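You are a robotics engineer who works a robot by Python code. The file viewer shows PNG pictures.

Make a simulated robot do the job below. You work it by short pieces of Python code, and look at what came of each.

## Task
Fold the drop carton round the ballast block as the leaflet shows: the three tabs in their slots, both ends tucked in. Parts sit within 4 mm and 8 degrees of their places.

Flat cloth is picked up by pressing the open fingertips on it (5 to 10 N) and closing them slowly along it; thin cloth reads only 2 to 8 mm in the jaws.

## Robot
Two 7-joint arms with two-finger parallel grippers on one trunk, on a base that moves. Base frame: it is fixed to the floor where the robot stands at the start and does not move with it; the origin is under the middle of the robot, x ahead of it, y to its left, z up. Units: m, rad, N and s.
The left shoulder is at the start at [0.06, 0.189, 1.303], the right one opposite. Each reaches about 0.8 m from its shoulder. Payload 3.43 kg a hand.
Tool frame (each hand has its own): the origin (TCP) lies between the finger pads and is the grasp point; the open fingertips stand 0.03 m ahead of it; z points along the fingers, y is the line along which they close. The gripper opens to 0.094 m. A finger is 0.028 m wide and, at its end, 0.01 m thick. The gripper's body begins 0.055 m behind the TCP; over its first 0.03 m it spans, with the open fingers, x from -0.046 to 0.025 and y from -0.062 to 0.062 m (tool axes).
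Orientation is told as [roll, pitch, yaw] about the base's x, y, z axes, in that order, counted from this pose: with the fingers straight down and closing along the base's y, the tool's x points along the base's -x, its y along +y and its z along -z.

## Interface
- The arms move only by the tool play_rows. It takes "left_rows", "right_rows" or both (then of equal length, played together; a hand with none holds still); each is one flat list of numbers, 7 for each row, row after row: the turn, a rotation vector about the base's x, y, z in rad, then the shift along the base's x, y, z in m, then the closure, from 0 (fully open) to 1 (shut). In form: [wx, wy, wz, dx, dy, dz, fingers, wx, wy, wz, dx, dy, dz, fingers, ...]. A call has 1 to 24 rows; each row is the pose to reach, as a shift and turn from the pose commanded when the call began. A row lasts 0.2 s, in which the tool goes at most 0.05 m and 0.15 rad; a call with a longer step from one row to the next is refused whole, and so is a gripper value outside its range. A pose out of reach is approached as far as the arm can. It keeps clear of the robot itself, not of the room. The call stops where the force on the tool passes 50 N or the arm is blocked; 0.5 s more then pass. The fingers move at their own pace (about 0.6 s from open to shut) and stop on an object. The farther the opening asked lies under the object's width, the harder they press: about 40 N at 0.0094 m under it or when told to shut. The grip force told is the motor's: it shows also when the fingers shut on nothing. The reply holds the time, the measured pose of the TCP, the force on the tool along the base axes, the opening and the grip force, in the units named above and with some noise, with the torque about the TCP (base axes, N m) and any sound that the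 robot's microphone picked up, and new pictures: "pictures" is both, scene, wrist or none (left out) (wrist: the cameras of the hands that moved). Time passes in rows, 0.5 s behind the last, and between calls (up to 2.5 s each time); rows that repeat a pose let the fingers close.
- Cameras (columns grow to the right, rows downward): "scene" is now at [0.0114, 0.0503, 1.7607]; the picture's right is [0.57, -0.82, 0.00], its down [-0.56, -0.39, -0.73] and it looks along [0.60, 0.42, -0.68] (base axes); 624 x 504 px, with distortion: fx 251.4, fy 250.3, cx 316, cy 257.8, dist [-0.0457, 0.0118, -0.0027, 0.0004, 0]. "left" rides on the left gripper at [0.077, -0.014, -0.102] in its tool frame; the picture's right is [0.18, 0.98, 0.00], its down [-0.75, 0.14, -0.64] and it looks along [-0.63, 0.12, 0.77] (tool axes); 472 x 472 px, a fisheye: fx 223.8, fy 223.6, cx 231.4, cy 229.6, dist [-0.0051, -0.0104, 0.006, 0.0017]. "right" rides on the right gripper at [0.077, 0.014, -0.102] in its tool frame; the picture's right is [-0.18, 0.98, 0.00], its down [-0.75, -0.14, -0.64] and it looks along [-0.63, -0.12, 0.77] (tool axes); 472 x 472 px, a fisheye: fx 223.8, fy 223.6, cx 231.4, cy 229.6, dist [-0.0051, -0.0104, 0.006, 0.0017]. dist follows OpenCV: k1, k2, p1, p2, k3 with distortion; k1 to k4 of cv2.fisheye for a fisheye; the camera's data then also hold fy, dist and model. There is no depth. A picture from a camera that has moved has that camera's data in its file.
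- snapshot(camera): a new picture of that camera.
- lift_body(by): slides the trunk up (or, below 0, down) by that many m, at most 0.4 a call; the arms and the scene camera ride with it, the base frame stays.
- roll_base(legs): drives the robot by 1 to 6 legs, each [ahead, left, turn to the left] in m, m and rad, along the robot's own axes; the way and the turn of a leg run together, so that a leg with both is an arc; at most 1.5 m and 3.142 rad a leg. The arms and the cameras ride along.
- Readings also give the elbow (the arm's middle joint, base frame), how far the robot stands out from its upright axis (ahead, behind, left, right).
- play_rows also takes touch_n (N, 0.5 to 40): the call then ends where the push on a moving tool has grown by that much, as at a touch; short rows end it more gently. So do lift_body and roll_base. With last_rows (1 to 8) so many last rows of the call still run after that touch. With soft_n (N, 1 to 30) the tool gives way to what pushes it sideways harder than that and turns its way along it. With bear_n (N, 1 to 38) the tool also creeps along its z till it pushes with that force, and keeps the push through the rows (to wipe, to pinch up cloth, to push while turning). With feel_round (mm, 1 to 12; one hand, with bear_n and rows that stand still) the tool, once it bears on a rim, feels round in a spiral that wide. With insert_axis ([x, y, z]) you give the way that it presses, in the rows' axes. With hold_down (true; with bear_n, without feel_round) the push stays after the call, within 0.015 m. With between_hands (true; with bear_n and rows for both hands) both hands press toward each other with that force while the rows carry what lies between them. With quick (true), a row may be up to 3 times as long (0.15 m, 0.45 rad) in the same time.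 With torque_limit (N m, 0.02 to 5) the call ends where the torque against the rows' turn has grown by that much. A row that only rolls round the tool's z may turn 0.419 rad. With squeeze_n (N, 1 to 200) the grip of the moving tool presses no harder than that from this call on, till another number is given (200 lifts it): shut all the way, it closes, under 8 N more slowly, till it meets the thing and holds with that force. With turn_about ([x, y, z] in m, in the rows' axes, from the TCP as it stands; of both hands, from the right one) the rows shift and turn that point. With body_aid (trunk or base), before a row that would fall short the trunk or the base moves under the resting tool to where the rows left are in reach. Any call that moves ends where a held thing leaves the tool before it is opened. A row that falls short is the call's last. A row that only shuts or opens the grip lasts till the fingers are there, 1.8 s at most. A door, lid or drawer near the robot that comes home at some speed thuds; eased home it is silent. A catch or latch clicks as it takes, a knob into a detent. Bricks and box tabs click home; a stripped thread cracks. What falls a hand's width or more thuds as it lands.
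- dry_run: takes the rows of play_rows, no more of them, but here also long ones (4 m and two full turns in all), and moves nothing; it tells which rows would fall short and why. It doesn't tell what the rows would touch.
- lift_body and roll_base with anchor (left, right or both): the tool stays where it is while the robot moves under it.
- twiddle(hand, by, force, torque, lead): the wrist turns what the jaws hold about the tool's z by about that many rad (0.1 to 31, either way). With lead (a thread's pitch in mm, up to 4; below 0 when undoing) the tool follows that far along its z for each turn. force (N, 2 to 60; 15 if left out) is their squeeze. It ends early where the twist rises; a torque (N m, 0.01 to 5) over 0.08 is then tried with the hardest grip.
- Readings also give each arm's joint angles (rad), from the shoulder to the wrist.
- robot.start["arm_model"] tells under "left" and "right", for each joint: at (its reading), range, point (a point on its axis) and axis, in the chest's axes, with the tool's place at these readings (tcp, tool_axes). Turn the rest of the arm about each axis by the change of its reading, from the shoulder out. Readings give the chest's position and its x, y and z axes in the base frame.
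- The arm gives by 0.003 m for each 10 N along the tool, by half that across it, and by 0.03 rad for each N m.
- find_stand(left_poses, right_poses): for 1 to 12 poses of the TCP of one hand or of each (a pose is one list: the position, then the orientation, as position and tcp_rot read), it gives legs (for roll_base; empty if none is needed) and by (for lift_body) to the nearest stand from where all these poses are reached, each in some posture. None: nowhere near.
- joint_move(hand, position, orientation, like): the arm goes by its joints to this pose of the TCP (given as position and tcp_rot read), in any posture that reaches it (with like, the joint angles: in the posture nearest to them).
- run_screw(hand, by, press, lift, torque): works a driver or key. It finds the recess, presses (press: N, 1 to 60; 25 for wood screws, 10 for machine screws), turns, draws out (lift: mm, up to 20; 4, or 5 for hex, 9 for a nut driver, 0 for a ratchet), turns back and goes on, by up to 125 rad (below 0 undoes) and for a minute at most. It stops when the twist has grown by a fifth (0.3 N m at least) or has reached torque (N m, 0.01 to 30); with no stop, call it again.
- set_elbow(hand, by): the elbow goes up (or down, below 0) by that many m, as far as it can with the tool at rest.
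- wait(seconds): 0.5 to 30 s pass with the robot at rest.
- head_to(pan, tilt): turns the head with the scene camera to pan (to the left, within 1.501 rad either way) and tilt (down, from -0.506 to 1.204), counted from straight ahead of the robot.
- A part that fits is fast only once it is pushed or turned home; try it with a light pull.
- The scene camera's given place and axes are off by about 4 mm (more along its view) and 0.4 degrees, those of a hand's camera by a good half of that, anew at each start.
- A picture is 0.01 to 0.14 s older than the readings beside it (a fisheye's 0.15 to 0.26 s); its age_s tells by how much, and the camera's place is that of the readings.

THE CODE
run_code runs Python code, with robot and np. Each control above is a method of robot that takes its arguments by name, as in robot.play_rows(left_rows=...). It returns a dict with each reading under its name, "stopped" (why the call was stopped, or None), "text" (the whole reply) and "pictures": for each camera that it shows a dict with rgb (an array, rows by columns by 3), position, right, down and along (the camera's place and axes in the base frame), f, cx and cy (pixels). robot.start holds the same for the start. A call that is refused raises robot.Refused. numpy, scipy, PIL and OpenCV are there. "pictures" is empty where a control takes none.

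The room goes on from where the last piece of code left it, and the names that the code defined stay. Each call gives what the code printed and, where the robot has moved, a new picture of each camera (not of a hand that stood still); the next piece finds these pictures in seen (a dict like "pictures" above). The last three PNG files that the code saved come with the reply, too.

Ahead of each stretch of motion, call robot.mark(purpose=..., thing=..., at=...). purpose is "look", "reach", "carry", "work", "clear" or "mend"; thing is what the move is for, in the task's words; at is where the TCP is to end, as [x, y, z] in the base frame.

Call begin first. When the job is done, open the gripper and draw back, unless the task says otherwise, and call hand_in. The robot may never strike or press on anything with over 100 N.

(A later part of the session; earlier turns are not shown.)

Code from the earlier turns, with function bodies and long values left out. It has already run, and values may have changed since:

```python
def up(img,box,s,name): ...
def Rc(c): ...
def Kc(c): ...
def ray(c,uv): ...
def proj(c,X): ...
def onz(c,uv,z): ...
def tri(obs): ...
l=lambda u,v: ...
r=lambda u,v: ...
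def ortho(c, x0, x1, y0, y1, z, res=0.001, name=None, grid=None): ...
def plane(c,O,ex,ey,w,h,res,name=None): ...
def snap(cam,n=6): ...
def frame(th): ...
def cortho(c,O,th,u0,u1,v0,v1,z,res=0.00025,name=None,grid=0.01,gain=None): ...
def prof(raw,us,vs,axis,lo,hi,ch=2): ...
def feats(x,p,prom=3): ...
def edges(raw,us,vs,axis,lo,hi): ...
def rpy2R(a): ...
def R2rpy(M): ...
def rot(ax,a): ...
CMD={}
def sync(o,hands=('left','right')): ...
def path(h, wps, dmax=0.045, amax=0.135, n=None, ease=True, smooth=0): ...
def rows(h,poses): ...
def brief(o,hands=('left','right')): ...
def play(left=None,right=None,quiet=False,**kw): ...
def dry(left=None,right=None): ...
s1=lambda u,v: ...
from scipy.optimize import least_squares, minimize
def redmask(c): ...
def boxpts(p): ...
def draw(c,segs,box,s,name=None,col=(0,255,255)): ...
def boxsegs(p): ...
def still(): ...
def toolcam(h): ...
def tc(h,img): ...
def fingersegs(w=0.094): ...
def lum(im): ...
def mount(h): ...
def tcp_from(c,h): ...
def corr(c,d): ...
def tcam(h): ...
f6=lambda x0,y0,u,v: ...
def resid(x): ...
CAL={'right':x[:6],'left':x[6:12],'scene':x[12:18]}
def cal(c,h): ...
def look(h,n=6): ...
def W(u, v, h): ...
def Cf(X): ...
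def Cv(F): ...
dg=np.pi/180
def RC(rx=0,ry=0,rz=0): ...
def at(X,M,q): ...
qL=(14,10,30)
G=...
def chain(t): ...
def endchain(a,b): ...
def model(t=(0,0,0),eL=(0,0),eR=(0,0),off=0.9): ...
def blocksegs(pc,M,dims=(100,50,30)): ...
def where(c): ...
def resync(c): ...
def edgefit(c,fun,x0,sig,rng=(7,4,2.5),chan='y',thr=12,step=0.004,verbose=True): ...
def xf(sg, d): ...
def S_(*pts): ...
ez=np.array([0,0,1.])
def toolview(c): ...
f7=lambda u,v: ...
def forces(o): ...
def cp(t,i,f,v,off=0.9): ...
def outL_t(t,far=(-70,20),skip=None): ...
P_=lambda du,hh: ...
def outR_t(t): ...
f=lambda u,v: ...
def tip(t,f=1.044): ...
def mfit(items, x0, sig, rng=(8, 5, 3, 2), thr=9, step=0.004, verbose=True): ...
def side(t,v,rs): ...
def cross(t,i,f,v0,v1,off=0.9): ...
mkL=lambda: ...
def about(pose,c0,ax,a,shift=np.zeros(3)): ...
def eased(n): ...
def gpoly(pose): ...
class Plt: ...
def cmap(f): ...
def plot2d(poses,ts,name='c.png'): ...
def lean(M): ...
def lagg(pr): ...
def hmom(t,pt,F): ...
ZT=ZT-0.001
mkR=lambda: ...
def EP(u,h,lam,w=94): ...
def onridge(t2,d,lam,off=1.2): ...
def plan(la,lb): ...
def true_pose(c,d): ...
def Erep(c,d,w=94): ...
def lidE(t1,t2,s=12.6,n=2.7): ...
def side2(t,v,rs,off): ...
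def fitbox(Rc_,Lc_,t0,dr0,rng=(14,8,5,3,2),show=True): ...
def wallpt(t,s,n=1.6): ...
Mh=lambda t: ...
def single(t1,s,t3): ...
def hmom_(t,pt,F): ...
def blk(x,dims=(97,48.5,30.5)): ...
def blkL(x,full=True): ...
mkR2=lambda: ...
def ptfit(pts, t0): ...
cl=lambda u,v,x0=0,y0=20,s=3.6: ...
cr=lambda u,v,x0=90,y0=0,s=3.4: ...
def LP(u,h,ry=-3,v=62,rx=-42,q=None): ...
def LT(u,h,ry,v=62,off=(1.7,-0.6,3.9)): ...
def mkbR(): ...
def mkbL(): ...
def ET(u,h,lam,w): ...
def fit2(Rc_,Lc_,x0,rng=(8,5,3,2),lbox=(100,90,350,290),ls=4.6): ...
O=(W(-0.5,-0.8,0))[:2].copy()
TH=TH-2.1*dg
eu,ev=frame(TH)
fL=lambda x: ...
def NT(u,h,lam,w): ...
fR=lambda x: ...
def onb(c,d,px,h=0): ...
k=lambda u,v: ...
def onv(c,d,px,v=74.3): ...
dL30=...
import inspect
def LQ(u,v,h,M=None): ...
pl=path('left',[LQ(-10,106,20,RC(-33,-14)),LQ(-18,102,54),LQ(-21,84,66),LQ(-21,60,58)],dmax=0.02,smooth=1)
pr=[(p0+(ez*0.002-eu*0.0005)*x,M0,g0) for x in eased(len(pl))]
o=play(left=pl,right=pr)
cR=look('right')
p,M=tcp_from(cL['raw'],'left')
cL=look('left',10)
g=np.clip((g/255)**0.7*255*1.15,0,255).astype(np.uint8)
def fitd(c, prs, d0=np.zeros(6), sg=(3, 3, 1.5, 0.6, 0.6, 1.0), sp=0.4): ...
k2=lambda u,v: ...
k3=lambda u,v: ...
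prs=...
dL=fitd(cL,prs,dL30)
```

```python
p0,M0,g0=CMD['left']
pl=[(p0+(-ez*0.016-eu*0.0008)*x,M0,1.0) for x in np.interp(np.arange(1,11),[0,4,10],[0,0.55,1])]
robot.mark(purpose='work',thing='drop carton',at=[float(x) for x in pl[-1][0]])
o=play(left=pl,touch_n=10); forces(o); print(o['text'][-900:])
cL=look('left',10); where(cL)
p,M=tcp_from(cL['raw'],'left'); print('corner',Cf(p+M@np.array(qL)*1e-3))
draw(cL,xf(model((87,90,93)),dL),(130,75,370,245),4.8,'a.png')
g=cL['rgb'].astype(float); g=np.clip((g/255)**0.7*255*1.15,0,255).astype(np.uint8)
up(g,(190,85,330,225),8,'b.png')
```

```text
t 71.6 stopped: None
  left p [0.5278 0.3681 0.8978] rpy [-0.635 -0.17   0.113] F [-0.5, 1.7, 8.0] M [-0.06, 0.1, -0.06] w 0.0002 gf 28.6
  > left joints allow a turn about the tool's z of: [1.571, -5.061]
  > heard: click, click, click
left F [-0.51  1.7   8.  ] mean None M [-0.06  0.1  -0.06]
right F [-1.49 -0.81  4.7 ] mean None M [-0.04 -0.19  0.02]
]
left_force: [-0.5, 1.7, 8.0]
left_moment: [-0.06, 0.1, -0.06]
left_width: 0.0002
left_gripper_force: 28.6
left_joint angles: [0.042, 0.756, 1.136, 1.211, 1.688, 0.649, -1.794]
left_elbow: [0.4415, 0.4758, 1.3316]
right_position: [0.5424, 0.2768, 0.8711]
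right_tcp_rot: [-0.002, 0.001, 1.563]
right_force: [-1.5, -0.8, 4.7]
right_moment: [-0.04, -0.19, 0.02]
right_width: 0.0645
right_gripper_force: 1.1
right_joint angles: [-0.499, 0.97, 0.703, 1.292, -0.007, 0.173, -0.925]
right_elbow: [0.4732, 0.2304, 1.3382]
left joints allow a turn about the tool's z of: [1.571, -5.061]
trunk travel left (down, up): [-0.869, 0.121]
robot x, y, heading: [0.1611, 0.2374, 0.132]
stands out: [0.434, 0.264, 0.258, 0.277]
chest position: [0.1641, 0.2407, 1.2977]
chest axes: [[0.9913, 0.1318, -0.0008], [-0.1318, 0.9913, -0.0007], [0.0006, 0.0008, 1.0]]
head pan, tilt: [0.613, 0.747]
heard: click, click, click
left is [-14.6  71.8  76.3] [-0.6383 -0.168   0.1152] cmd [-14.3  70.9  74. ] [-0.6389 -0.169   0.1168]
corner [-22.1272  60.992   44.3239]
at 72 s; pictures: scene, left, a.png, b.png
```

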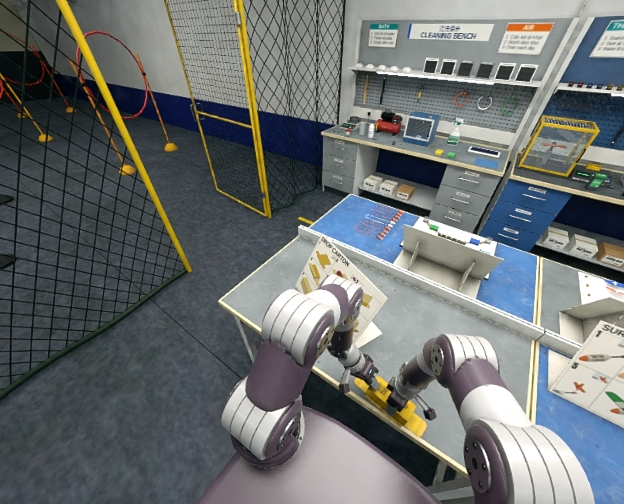

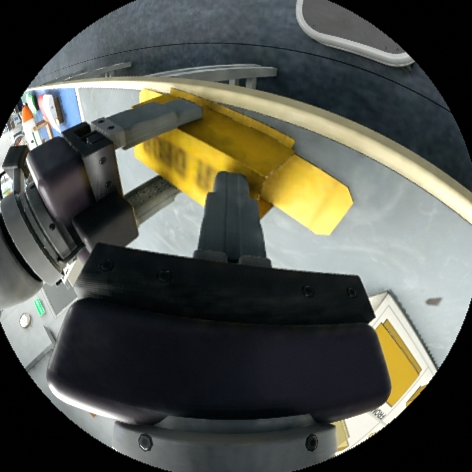

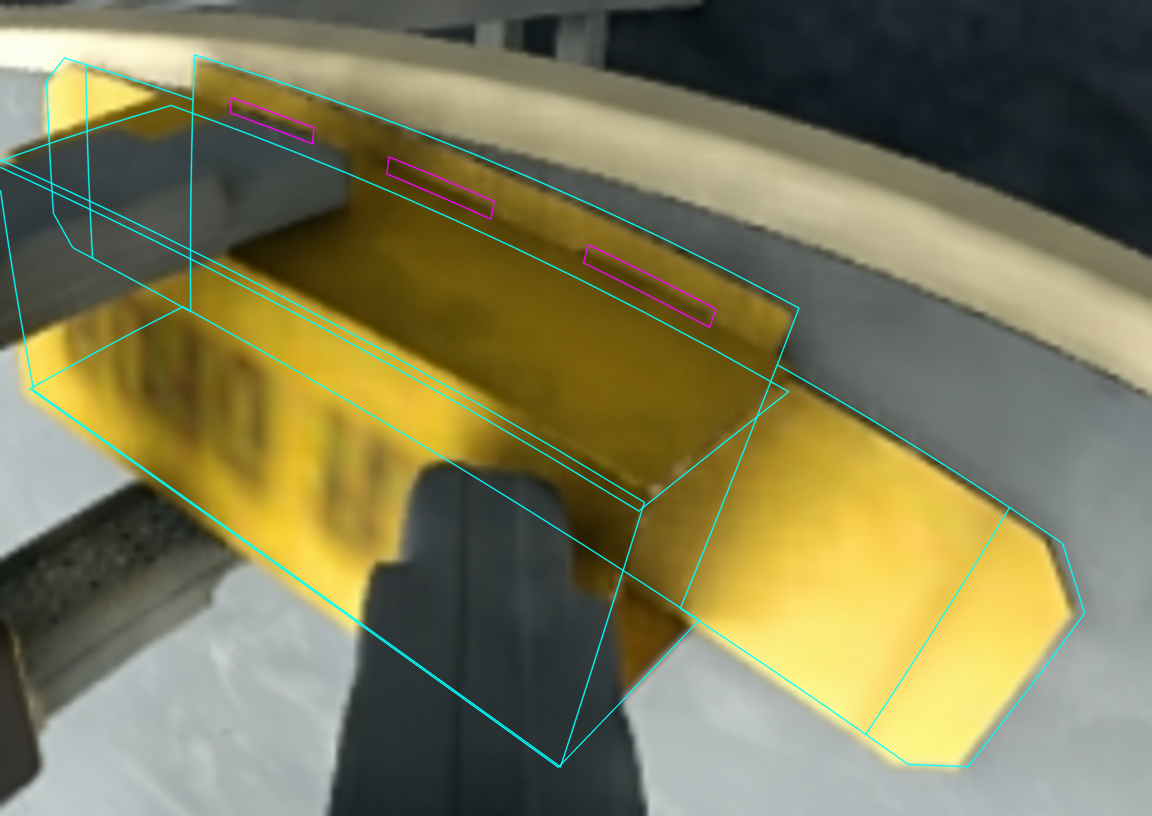

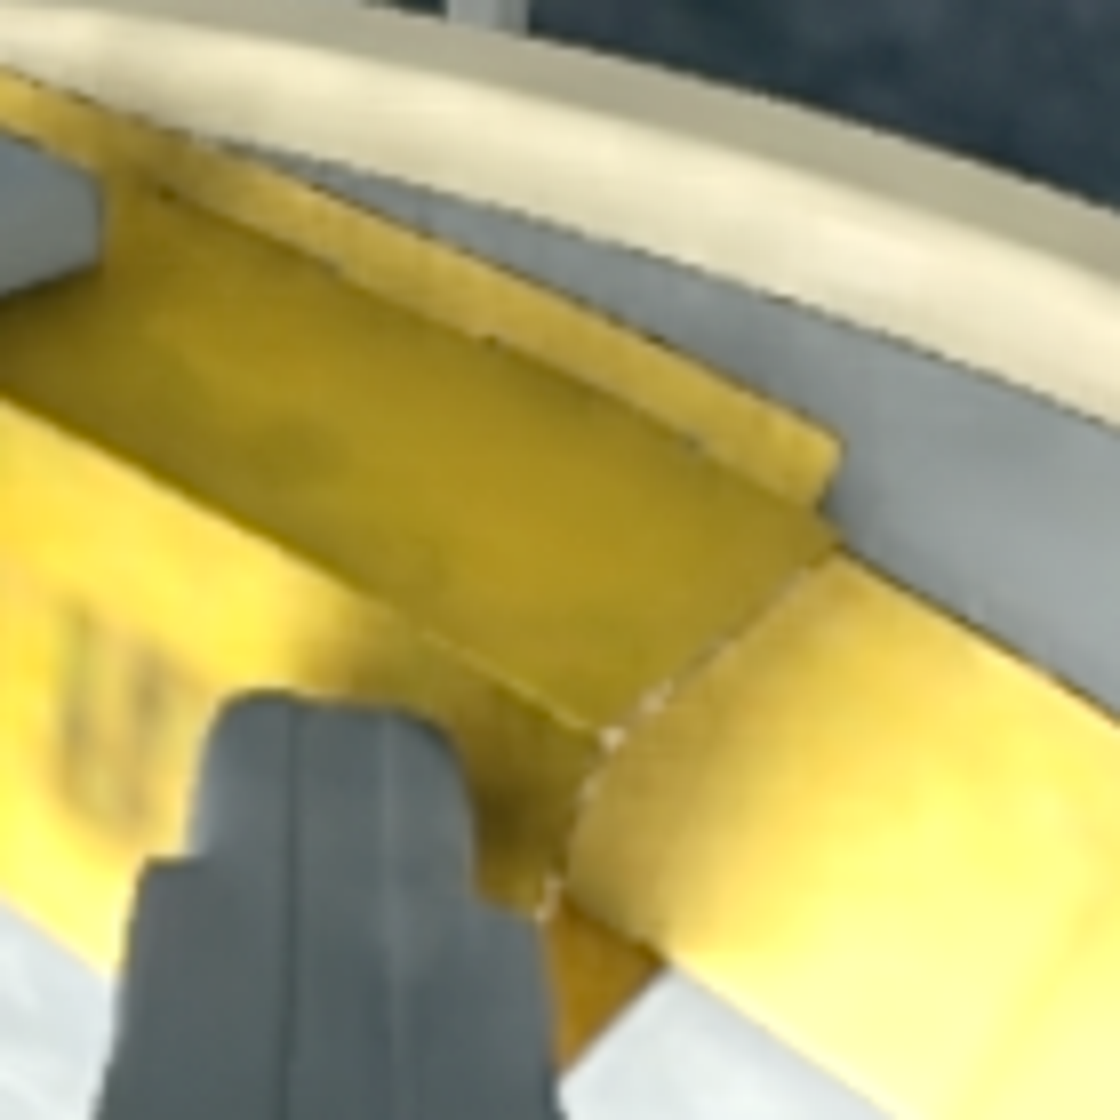

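```python
cR=look('right',8)
up(cL['rgb'],(300,100,472,472),2.8,'a.png')
draw(cR,model((87,93,87)),(120,0,330,200),5,'b.png')
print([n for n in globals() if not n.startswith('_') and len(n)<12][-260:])
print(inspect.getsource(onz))
```

```text
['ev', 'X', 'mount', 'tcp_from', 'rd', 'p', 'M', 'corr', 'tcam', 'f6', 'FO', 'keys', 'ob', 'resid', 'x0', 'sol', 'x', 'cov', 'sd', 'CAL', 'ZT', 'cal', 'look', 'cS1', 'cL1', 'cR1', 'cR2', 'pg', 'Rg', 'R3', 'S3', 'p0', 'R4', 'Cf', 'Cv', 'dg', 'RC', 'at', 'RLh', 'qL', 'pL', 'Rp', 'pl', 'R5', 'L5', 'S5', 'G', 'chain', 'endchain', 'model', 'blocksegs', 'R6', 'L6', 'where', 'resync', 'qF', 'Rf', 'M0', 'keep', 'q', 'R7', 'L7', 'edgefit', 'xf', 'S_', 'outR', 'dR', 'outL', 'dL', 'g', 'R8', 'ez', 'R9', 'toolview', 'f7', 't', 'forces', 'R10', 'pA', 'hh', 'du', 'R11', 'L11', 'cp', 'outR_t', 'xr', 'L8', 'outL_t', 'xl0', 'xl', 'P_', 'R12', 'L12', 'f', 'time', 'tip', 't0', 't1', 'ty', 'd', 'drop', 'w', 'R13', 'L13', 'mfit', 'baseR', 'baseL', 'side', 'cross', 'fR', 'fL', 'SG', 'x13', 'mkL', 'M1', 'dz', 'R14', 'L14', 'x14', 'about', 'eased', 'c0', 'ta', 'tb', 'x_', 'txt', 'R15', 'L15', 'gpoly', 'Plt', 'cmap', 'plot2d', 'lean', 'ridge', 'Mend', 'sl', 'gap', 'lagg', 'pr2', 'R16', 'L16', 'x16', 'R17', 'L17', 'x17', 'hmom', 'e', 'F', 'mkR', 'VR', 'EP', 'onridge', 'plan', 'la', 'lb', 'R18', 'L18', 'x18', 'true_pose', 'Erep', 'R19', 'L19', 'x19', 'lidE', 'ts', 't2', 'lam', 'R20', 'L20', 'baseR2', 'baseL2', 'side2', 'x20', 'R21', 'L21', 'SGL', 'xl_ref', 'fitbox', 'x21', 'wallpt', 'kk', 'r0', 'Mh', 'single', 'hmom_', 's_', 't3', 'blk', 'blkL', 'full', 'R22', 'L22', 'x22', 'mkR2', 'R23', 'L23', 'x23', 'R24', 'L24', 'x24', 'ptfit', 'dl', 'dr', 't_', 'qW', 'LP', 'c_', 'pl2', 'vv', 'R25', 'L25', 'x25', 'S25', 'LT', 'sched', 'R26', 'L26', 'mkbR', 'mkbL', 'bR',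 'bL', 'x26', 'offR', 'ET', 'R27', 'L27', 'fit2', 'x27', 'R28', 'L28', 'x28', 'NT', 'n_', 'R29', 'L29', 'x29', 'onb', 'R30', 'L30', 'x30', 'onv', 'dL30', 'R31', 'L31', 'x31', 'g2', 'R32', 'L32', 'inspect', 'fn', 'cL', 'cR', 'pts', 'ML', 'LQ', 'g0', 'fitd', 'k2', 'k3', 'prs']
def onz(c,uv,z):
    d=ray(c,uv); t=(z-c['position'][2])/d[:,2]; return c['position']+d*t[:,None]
at 72 s; pictures: a.png, b.png
```

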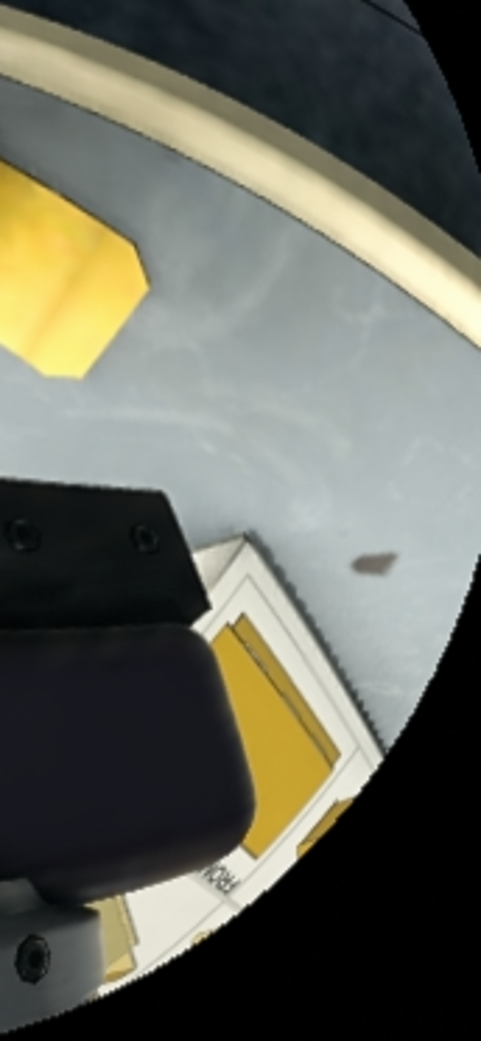

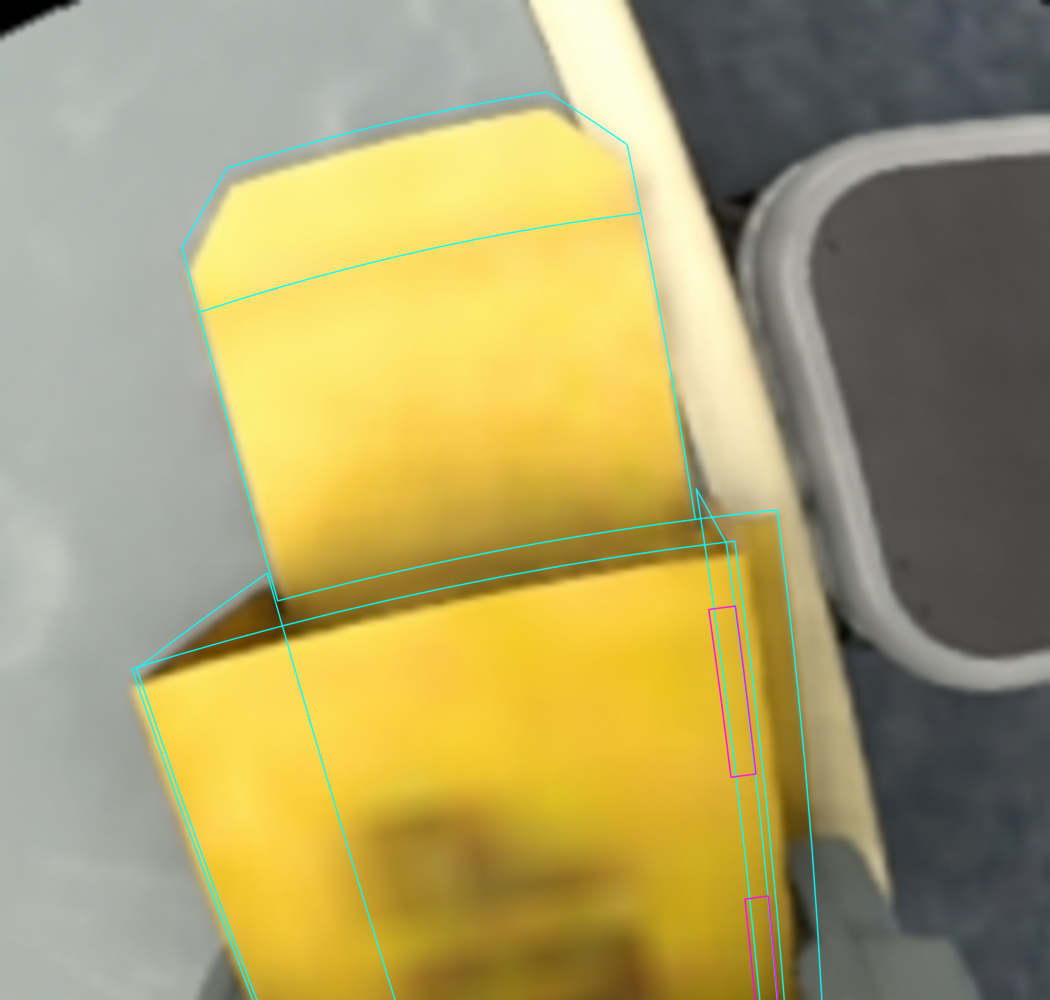

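```python
kA=lambda u,v:cl(u,v,300,100,2.8); kB=lambda u,v:cl(u,v,120,0,5)
print('leaflet foot',Cf(onz(cL,np.array([kA(243,535),kA(385,760)]),ZT-0.002)).round(1))
print('strip inner L',Cf(onz(cL,np.array([kA(0,75),kA(250,197),kA(480,350)]),ZT-0.002)).round(1))
print('strip inner R',Cf(onz(cR,np.array([kB(528,0),kB(580,125),kB(713,490)]),ZT-0.002)).round(1))
print('strip outer R',Cf(onz(cR,np.array([kB(628,0),kB(740,290),kB(888,890)]),ZT-0.002)).round(1))
print('R tongue',Cf(onz(cR,np.array([kB(232,187),kB(548,108),kB(192,268),kB(635,165)]),ZT)).round(1))
print('R lid corners',Cf(onz(cR,np.array([kB(130,686),kB(745,553)]),ZT+0.046)).round(1))
k4=lambda u,v:cl(u,v,130,75,4.8)
print('L tongue',Cf(onz(cL,np.array([k4(1045,538),k4(1072,612),k4(962,768),k4(893,765)]),ZT)).round(1))
print('L lip corner',Cf(onz(cL,np.array([k2(843,443)]),ZT)).round(1))
print('L ridge',Cf(onz(cL,np.array([k2(608,740)]),ZT+0.046)).round(1), 'L wall foot',Cf(onz(cL,np.array([k2(838,545)]),ZT)).round(1))
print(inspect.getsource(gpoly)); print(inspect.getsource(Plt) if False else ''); print([m for m in dir(Plt) if not m.startswith('__')]); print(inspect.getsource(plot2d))
```

```text
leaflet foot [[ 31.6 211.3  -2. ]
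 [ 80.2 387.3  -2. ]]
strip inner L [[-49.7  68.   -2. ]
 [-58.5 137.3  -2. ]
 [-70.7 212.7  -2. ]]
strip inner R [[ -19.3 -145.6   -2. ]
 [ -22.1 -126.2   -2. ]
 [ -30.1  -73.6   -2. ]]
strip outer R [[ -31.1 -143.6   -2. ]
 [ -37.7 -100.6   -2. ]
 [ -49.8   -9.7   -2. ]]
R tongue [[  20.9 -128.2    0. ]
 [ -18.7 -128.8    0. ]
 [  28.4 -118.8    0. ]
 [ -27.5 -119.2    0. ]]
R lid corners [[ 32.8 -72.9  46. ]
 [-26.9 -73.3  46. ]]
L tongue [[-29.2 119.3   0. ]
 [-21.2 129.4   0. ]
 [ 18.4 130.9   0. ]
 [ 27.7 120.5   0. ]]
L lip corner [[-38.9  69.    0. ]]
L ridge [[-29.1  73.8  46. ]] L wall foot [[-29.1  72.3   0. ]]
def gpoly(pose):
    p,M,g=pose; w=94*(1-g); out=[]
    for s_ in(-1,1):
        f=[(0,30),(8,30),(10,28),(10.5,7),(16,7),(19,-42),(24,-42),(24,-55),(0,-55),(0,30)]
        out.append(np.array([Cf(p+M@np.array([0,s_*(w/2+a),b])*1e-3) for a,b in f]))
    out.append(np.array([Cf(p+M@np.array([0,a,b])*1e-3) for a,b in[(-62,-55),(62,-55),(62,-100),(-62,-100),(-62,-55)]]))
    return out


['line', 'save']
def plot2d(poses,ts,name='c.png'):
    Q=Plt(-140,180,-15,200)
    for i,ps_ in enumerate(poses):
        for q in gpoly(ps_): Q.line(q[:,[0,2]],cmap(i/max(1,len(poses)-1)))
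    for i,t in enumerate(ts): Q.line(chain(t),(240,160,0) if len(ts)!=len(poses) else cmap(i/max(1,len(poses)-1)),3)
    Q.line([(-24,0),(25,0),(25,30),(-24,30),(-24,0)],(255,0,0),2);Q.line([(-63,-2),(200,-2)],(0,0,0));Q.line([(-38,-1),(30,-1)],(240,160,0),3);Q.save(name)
at 72 s; pictures: none, as the robot has not moved
```

```python
ZT0=ZT; O_old,TH_old=O.copy(),TH
XC=G['vb']+G['Lf']; HZ=G['hz']; LT_=G['Lt']
def HP(sg,x,h,lam,w,which='in',u=1.0,H=0.0,ry=0):
    # hand at an end: x = sg*v, h above the flap's top; which: in/out pad edge, or 'back' (inner finger's back edge)
    M=RC(-sg*lam,ry); y={'in':-w/2,'out':w/2,'back':-w/2-10}[which]
    return (at(W(u,sg*x,h+H),M,(0,sg*y,30)),M,float(np.clip(1-w/94,0,1)))
# right hand: close, lift, turn
p0,M0,g0=CMD['right']; c0=W(0.9,0,0); gR=1-58.3/94
nR=11; pr=[]
ee=np.r_[0,0,0,eased(8)]; e2=np.r_[0,0,0,0,eased(7)]
for i in range(nR):
    sh=-eu*0.0013*min(1,(i+1)/2)
    pz=about((p0+sh,M0,gR),c0,[0,0,1],8*e2[i],shift=ez*0.020*ee[i]+(eu*0.008-ev*0.010)*e2[i])
    pr.append(pz)
wl=[LQ(-21.5,64,54),LQ(-18,84,62)]
Onew=(c0+rot([0,0,1],8*dg)@(W(0,0,0)-c0)+eu*0.008-ev*0.010)[:2]; THnew=TH+8*dg
O,TH=Onew,THnew
pre=HP(1,XC+8,13,35,18.5,H=18)
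mid=HP(1,XC-2,42,35,12,H=18,ry=-5)
O,TH=O_old,TH_old
pl=path('left',wl+[mid,pre],n=nR,smooth=1)
for a_,b_ in zip(pl,pr):
    w=94*(1-a_[2]); print(Cf(a_[0]+a_[1]@np.array([0,-w/2-10,30])*1e-3).round(1),Cf(a_[0]+a_[1]@np.array([14,w/2+10,30])*1e-3).round(1),round(w,1),'|',Cf(b_[0]).round(1))
dry(left=pl,right=pr)
```

```text
[-8.  46.9 60.1] [-21.7  61.3  46. ] 0.0 | [  1.4 -19.5  47.8]
[-7.4 51.  66.1] [-21.1  65.5  52. ] 0.0 | [  0.7 -19.5  47.8]
[-6.1 59.6 71.6] [-19.8  74.   57.5] 0.0 | [  0.7 -19.5  47.8]
[-4.9 69.5 73.9] [-18.7  84.2  59.6] 0.4 | [  0.7 -19.5  48.6]
[-4.8 76.8 72.7] [-19.4  94.3  56.7] 4.0 | [  1.3 -20.   51.1]
[-5.  83.4 69.5] [-20.8 103.6  52. ] 7.7 | [  3.  -21.6  54.5]
[-5.1 89.4 64.8] [-22.1 112.2  45.8] 11.3 | [  5.1 -23.5  57.8]
[-5.6 94.1 56.7] [-23.3 119.2  36.6] 13.9 | [  7.1 -25.4  61.1]
[-6.2 97.5 47.3] [-24.1 124.8  26.2] 16.3 | [  9.1 -27.3  64.5]
[-6.5 99.8 40.5] [-24.7 128.6  18.6] 18.0 | [ 10.9 -28.8  67. ]
[ -6.6 101.2  36.7] [-24.9 130.5  14.7] 18.5 | [ 11.4 -29.3  67.8]
every row is in reach
at 72 s; pictures: scene
```

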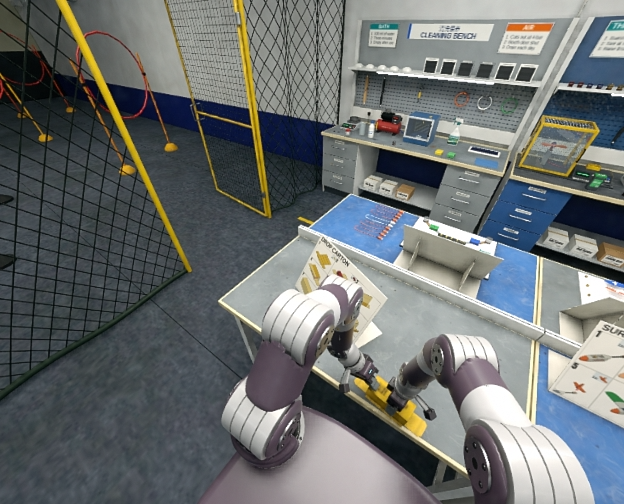

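```python
gW=1-18.5/94
pl=[(p,M,1.0 if i<4 else gW) for i,(p,M,g) in enumerate(pl)]
robot.mark(purpose='reach',thing='drop carton',at=[float(x) for x in pl[-1][0]])
o=play(left=pl,right=pr); forces(o)
O,TH=Onew,THnew; eu,ev=frame(TH); ZT=ZT0+0.018
cL=look('left',10); cR=look('right',10); where(cL); where(cR)
draw(cL,model((90,90,90)),(70,70,350,290),4.2,'a.png')
draw(cR,model((90,90,90)),(120,0,340,290),3.6,'b.png')
```

```text
t 74.1 stopped: None
  left p [0.5297 0.4302 0.871 ] rpy [-0.615 -0.001  0.124] F [0.5, -0.8, 0.6] M [0.03, 0.02, 0.03] w 0.0189 gf 0.1
  right p [0.5517 0.2675 0.8889] rpy [ 0.006 -0.001  1.7  ] F [-0.1, -0.6, -1.4] M [-0.04, 0.03, 0.02] w 0.0623 gf 15.8
  > left joints allow a turn about the tool's z of: [1.92, -4.712]
  > right joints allow a turn about the tool's z of: [4.014, -1.92]
left F [ 0.51 -0.8   0.6 ] mean None M [0.03 0.02 0.03]
right F [-0.1 -0.6 -1.4] mean None M [-0.04  0.03  0.02]
left is [  0.3 147.   31.1] [-0.6159 -0.0005  0.1272] cmd [  1.  145.3  32.3] [-0.6109  0.      0.1321]
right is [ -0.3 -17.   48.1] [ 0.0051 -0.0005  1.6969] cmd [  0.7 -19.5  49.8] [-0.012  -0.005   1.7086]
at 74 s; pictures: scene, right, left, a.png, b.png
```

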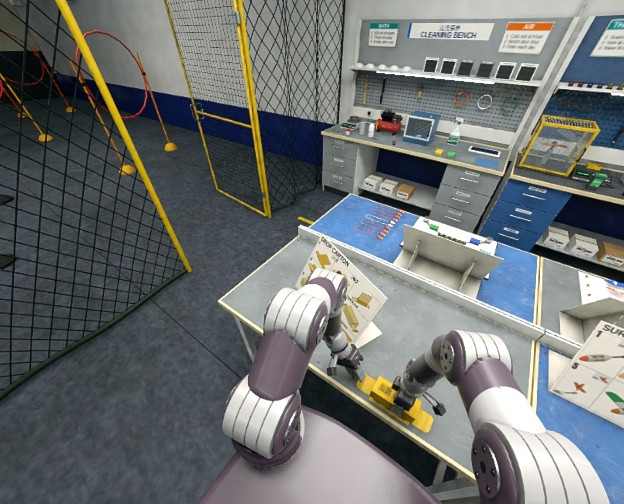

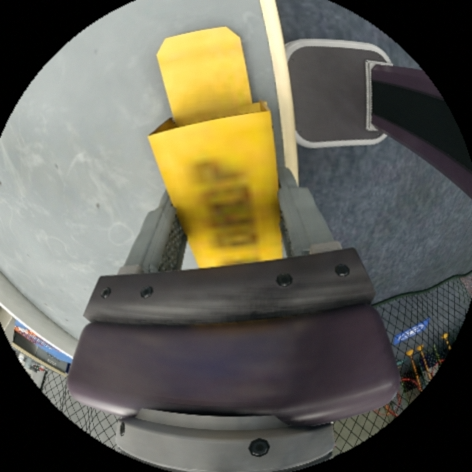

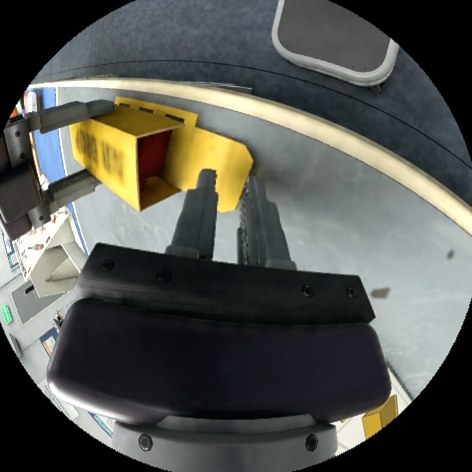

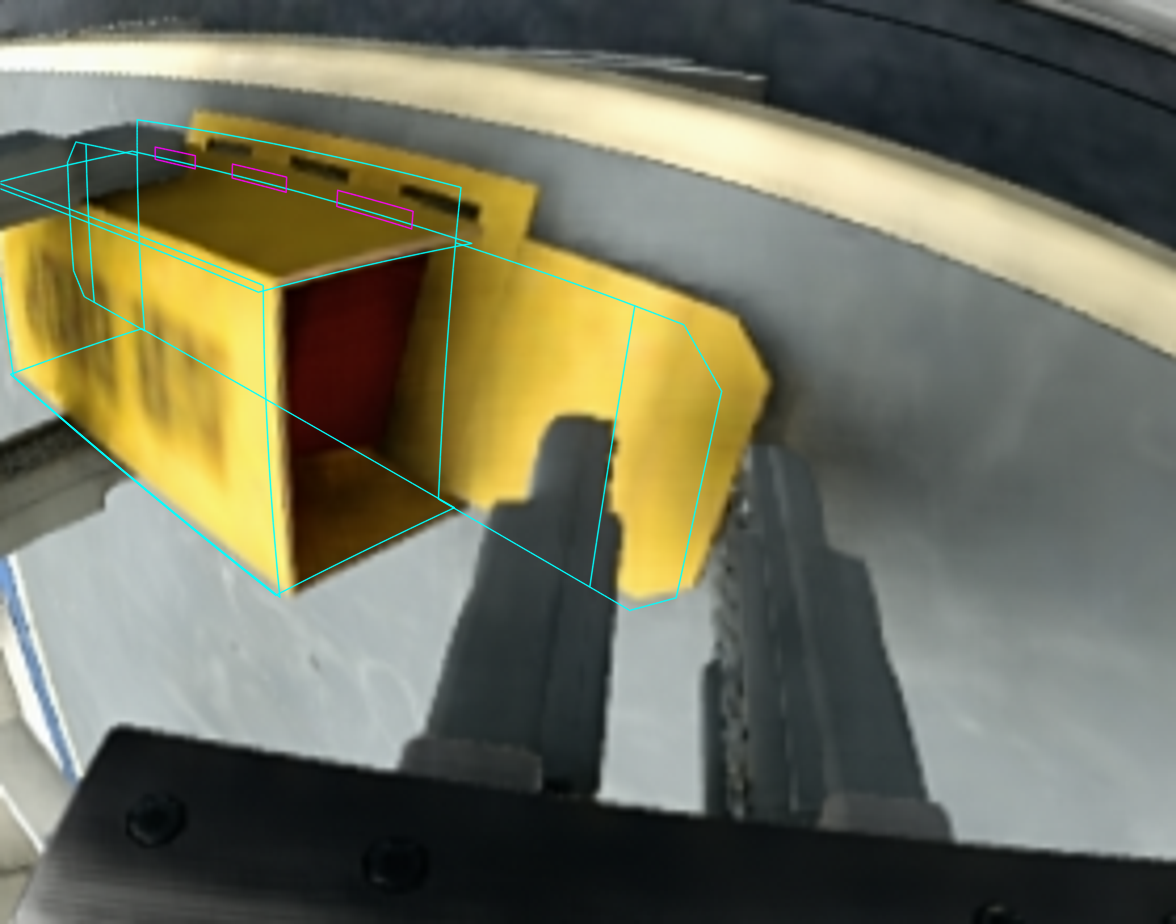

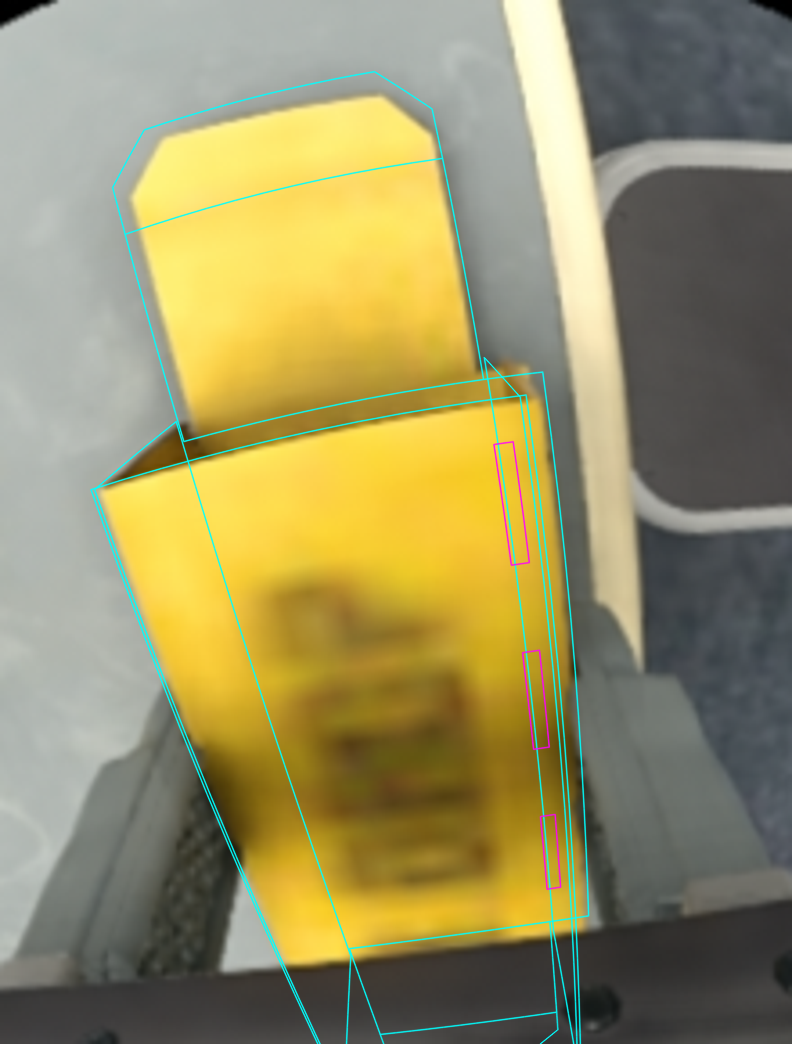

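```python
print(o['text'][-400:])
g=cL['rgb'].astype(float); g=np.clip((g/255)**0.65*255*1.15,0,255).astype(np.uint8)
up(g,(95,85,235,225),8,'a.png')
s=robot.snapshot(camera='scene'); 
cS=look('scene',8) if 'scene' in CAL else None
im=(cS['rgb'] if cS else s['pictures']['scene']['rgb'])
up(im,(340,350,460,450),9,'b.png')
```

```text
turn about the tool's z of: [1.92, -4.712]
right joints allow a turn about the tool's z of: [4.014, -1.92]
trunk travel left (down, up): [-0.869, 0.121]
robot x, y, heading: [0.1611, 0.2373, 0.132]
stands out: [0.441, 0.264, 0.314, 0.276]
chest position: [0.1638, 0.2404, 1.2976]
chest axes: [[0.9913, 0.1317, -0.0022], [-0.1317, 0.9913, -0.0009], [0.002, 0.0012, 1.0]]
head pan, tilt: [0.613, 0.747]
at 74 s; pictures: a.png, b.png
```

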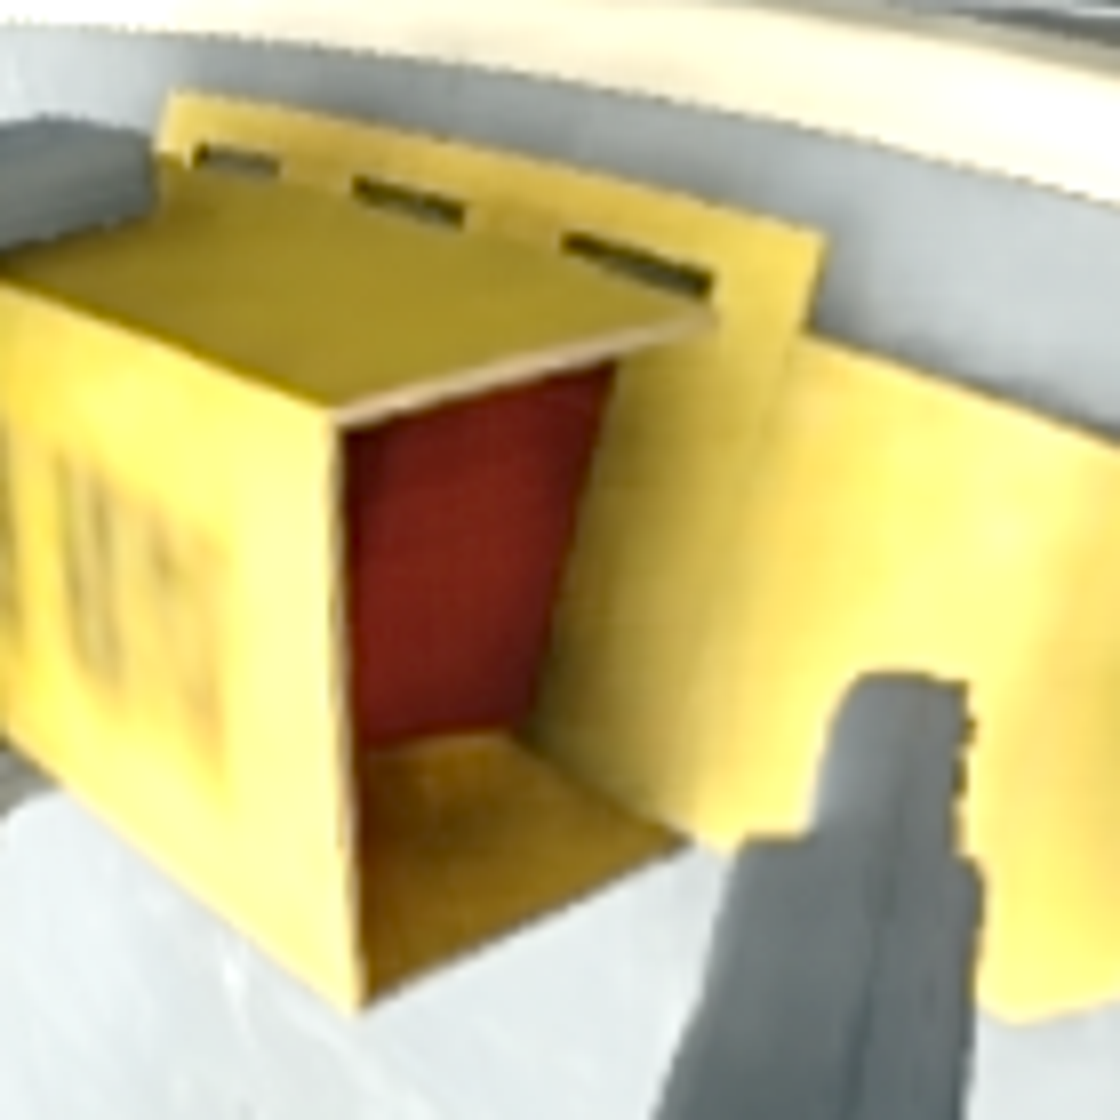

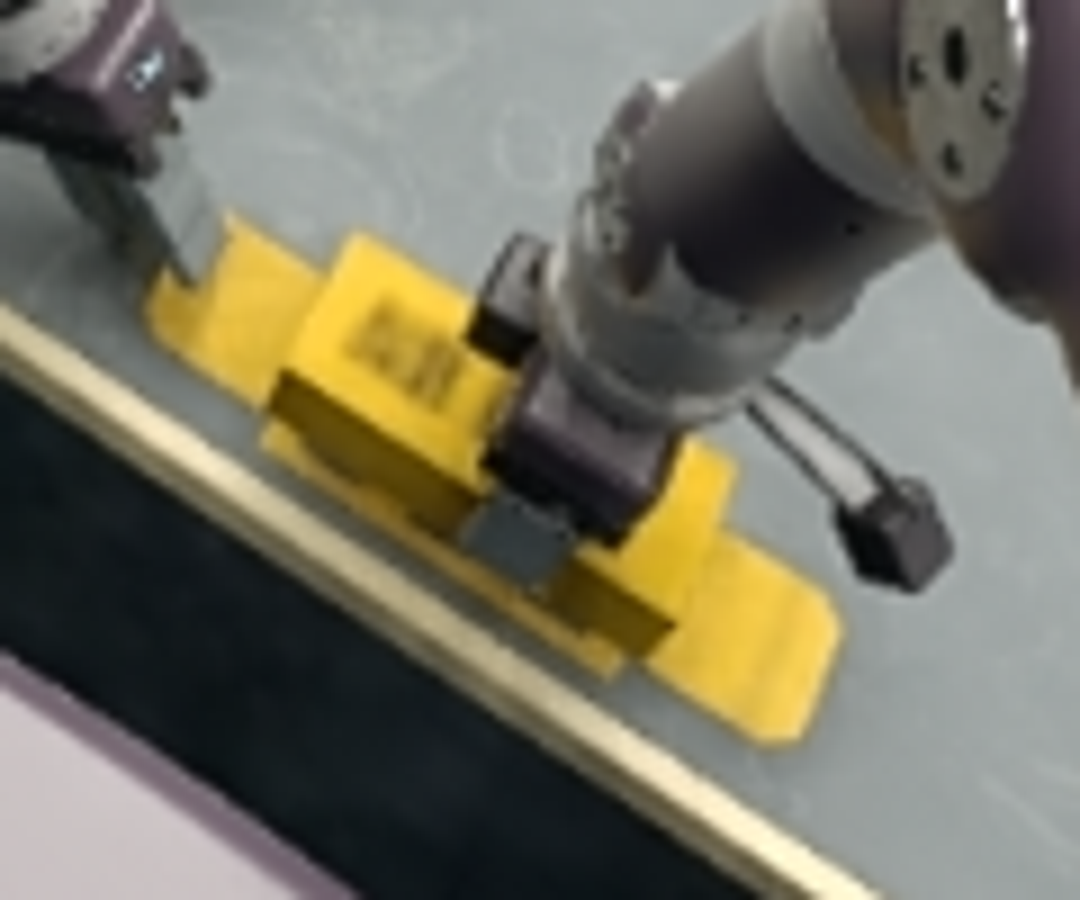

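```python
k5=lambda u,v:cl(u,v,95,85,8); k6=lambda u,v:cl(u,v,70,70,4.2)
def basept(be,u,v,h):   # point of the base, base hinged down by be about the back hinge
    a=be*dg; du,dh=u-G['u1'],h-G['hz']
    return (G['u1']+du*np.cos(a)-dh*np.sin(a),v,G['hz']+du*np.sin(a)+dh*np.cos(a))
def tubept(t,i,v,n=0,s=0):
    q=chain(t); a=np.sum(t[:max(i,1)])*dg; P=q[i]+n*np.array([np.sin(a),-np.cos(a)])+s*np.array([np.cos(a),np.sin(a)]); return (P[0],v,P[1])
obs=[(lambda x:basept(x[6],-37.8,70.2,0),k5(828,233)),(lambda x:basept(x[6],-37.8,-70.2,0),k5(172,92)),
 (lambda x:basept(x[6],-27,70.2,0),k5(803,332)),
 (lambda x:basept(x[6],-28.7,57.5,-0.5),k5(712,285)),(lambda x:basept(x[6],-28.7,32.5,-0.5),k5(562,243)),
 (lambda x:basept(x[6],-28.7,12.5,-0.5),k5(465,213)),(lambda x:basept(x[6],-28.7,-12.5,-0.5),k5(352,185)),
 (lambda x:basept(x[6],-28.7,-32.5,-0.5),k5(280,165)),(lambda x:basept(x[6],-28.7,-57.5,-0.5),k5(194,153)),
 (lambda x:basept(x[6],-27,122.2,-0.5),k6(737,315)),(lambda x:basept(x[6],-19,131.2,-1),k6(770,383)),(lambda x:basept(x[6],21,131.2,-1),k6(694,588)),(lambda x:basept(x[6],29,122.2,-0.5),k6(636,600)),
 (lambda x:tubept([90,x[7],x[8]],0,74.3),k5(690,846)),(lambda x:tubept([90,x[7],x[8]],1,74.3,0.5,0.5),k5(362,1012)),
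 (lambda x:tubept([90,x[7],x[8]],2,74.3),k5(338,420)),(lambda x:tubept([90,x[7],x[8]],3,74.3),k5(714,320))]
def f(x): return np.r_[np.concatenate([(proj(cL,xf([(W(*g_(x)),W(*g_(x)))],x[:6])[0][0])[0]-px)/0.4 for g_,px in obs]),x[:6]/np.array([4,4,4,3,3,2])]
so=least_squares(f,np.r_[np.zeros(6),14,90,90]); x=so.x; print(x.round(1)); print((so.fun[:-6]*0.4).round(1).reshape(-1,2).T)
print(np.sqrt(np.diag(np.linalg.inv(so.jac.T@so.jac))).round(2))
q=chain([90,x[7],x[8]]); print(q.round(1), 'hinge-to-edge',np.linalg.norm(q[3]-q[0]))
Rz=rot([0,0,1],TH)
# block's lower left edge and top corner
for nm,px in (('low back',k5(527,735)),('low front',k5(617,362))):
    a=xf([(W(*basept(x[6],0,0,0)),W(*basept(x[6],1,0,0))),(W(*basept(x[6],0,1,0)),W(*basept(x[6],0,0,1)))],x[:6]); P0=a[0][0]; e1=(a[0][1]-P0)*1e3; e2=(a[1][0]-P0)*1e3; n=(a[1][1]-P0)*1e3
    r=ray(cL,np.array([px]))[0]; X=cL['position']+r*((P0-cL['position'])@n)/(r@n)-P0; print(nm,X@e1*1e3,X@e2*1e3)
xo=x.copy()
```

```text
[-1.1 -0.7 -3.4 -0.6  0.4 -1.  14.1 89.8 89. ]
[[-0.9 -0.3 -1.6  0.2  0.6  0.1  0.5 -0.1  0.3  1.   0.2  0.1  1.3 -0.7 -1.2 -0.9  1.4]
 [ 0.3 -0.8  0.   0.6  0.3  0.5  0.4  0.5 -0.4  1.1 -0.4 -1.  -0.3 -1.1 -0.3  0.3  0.1]]
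[0.17 0.28 0.42 0.19 0.33 0.12 0.51 0.54 0.6 ]
[[ 30.5  -0.9]
 [ 30.5  45.1]
 [-28.7  45.4]
 [-29.7   0.1]] hinge-to-edge 60.22789331268389
low back 28.77705303296616 46.91619010667673
low front -17.518802501657444 46.5404069565064
at 74 s; pictures: none, as the robot has not moved
```

```python
p0,M0,g0=CMD['right']
dzs=[3,7.5,12,15,17,18.7,20.2,21.5,22.7,23.8,24.8]
pr=[(p0-ez*d_*1e-3,M0,g0) for d_ in dzs]
robot.mark(purpose='mend',thing='drop carton',at=[float(x) for x in pr[-1][0]])
o=play(right=pr,touch_n=20); forces(o)
ZT=ZT0
cL=look('left',10); cR=look('right',10); where(cL); where(cR)
draw(cL,model((90,90,90)),(70,70,350,290),4.2,'a.png')
g=cL['rgb'].astype(float); g=np.clip((g/255)**0.65*255*1.15,0,255).astype(np.uint8)
up(g,(95,85,235,225),8,'b.png')
```

```text
t 76.7 stopped: stopped in row 11 (right hand): the force on the tool changed by as much as was asked; the commanded pose now lies on the row's line, as far along as the tool got
  right p [0.5534 0.2681 0.8714] rpy [-0.003  0.     1.703] F [-0.1, -0.7, -0.2] M [0.02, 0.02, 0.0] w 0.0622 gf 15.2
  > right joints allow a turn about the tool's z of: [4.014, -1.92]
  > heard: click, click, click
  > stopped in row 11 (right hand): the force on the tool changed by as much as was asked; the commanded pose now lies on the row's line, as far along as the tool got
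left F [ 0.39  0.65 -1.2 ] mean None M [ 0.03  0.05 -0.04]
right F [-0.19 -0.68 -0.2 ] mean None M [0.02 0.02 0.  ]
left is [ -1.2 147.4  49.1] [-0.6135 -0.0002  0.1276] cmd [  1.  145.3  50.3] [-0.6109  0.      0.1321]
right is [  1.4 -16.9  49.2] [-0.0028 -0.0013  1.6998] cmd [  0.9 -18.3  49.3] [-0.003  0.     1.703]
at 77 s; pictures: scene, right, a.png, b.png
```

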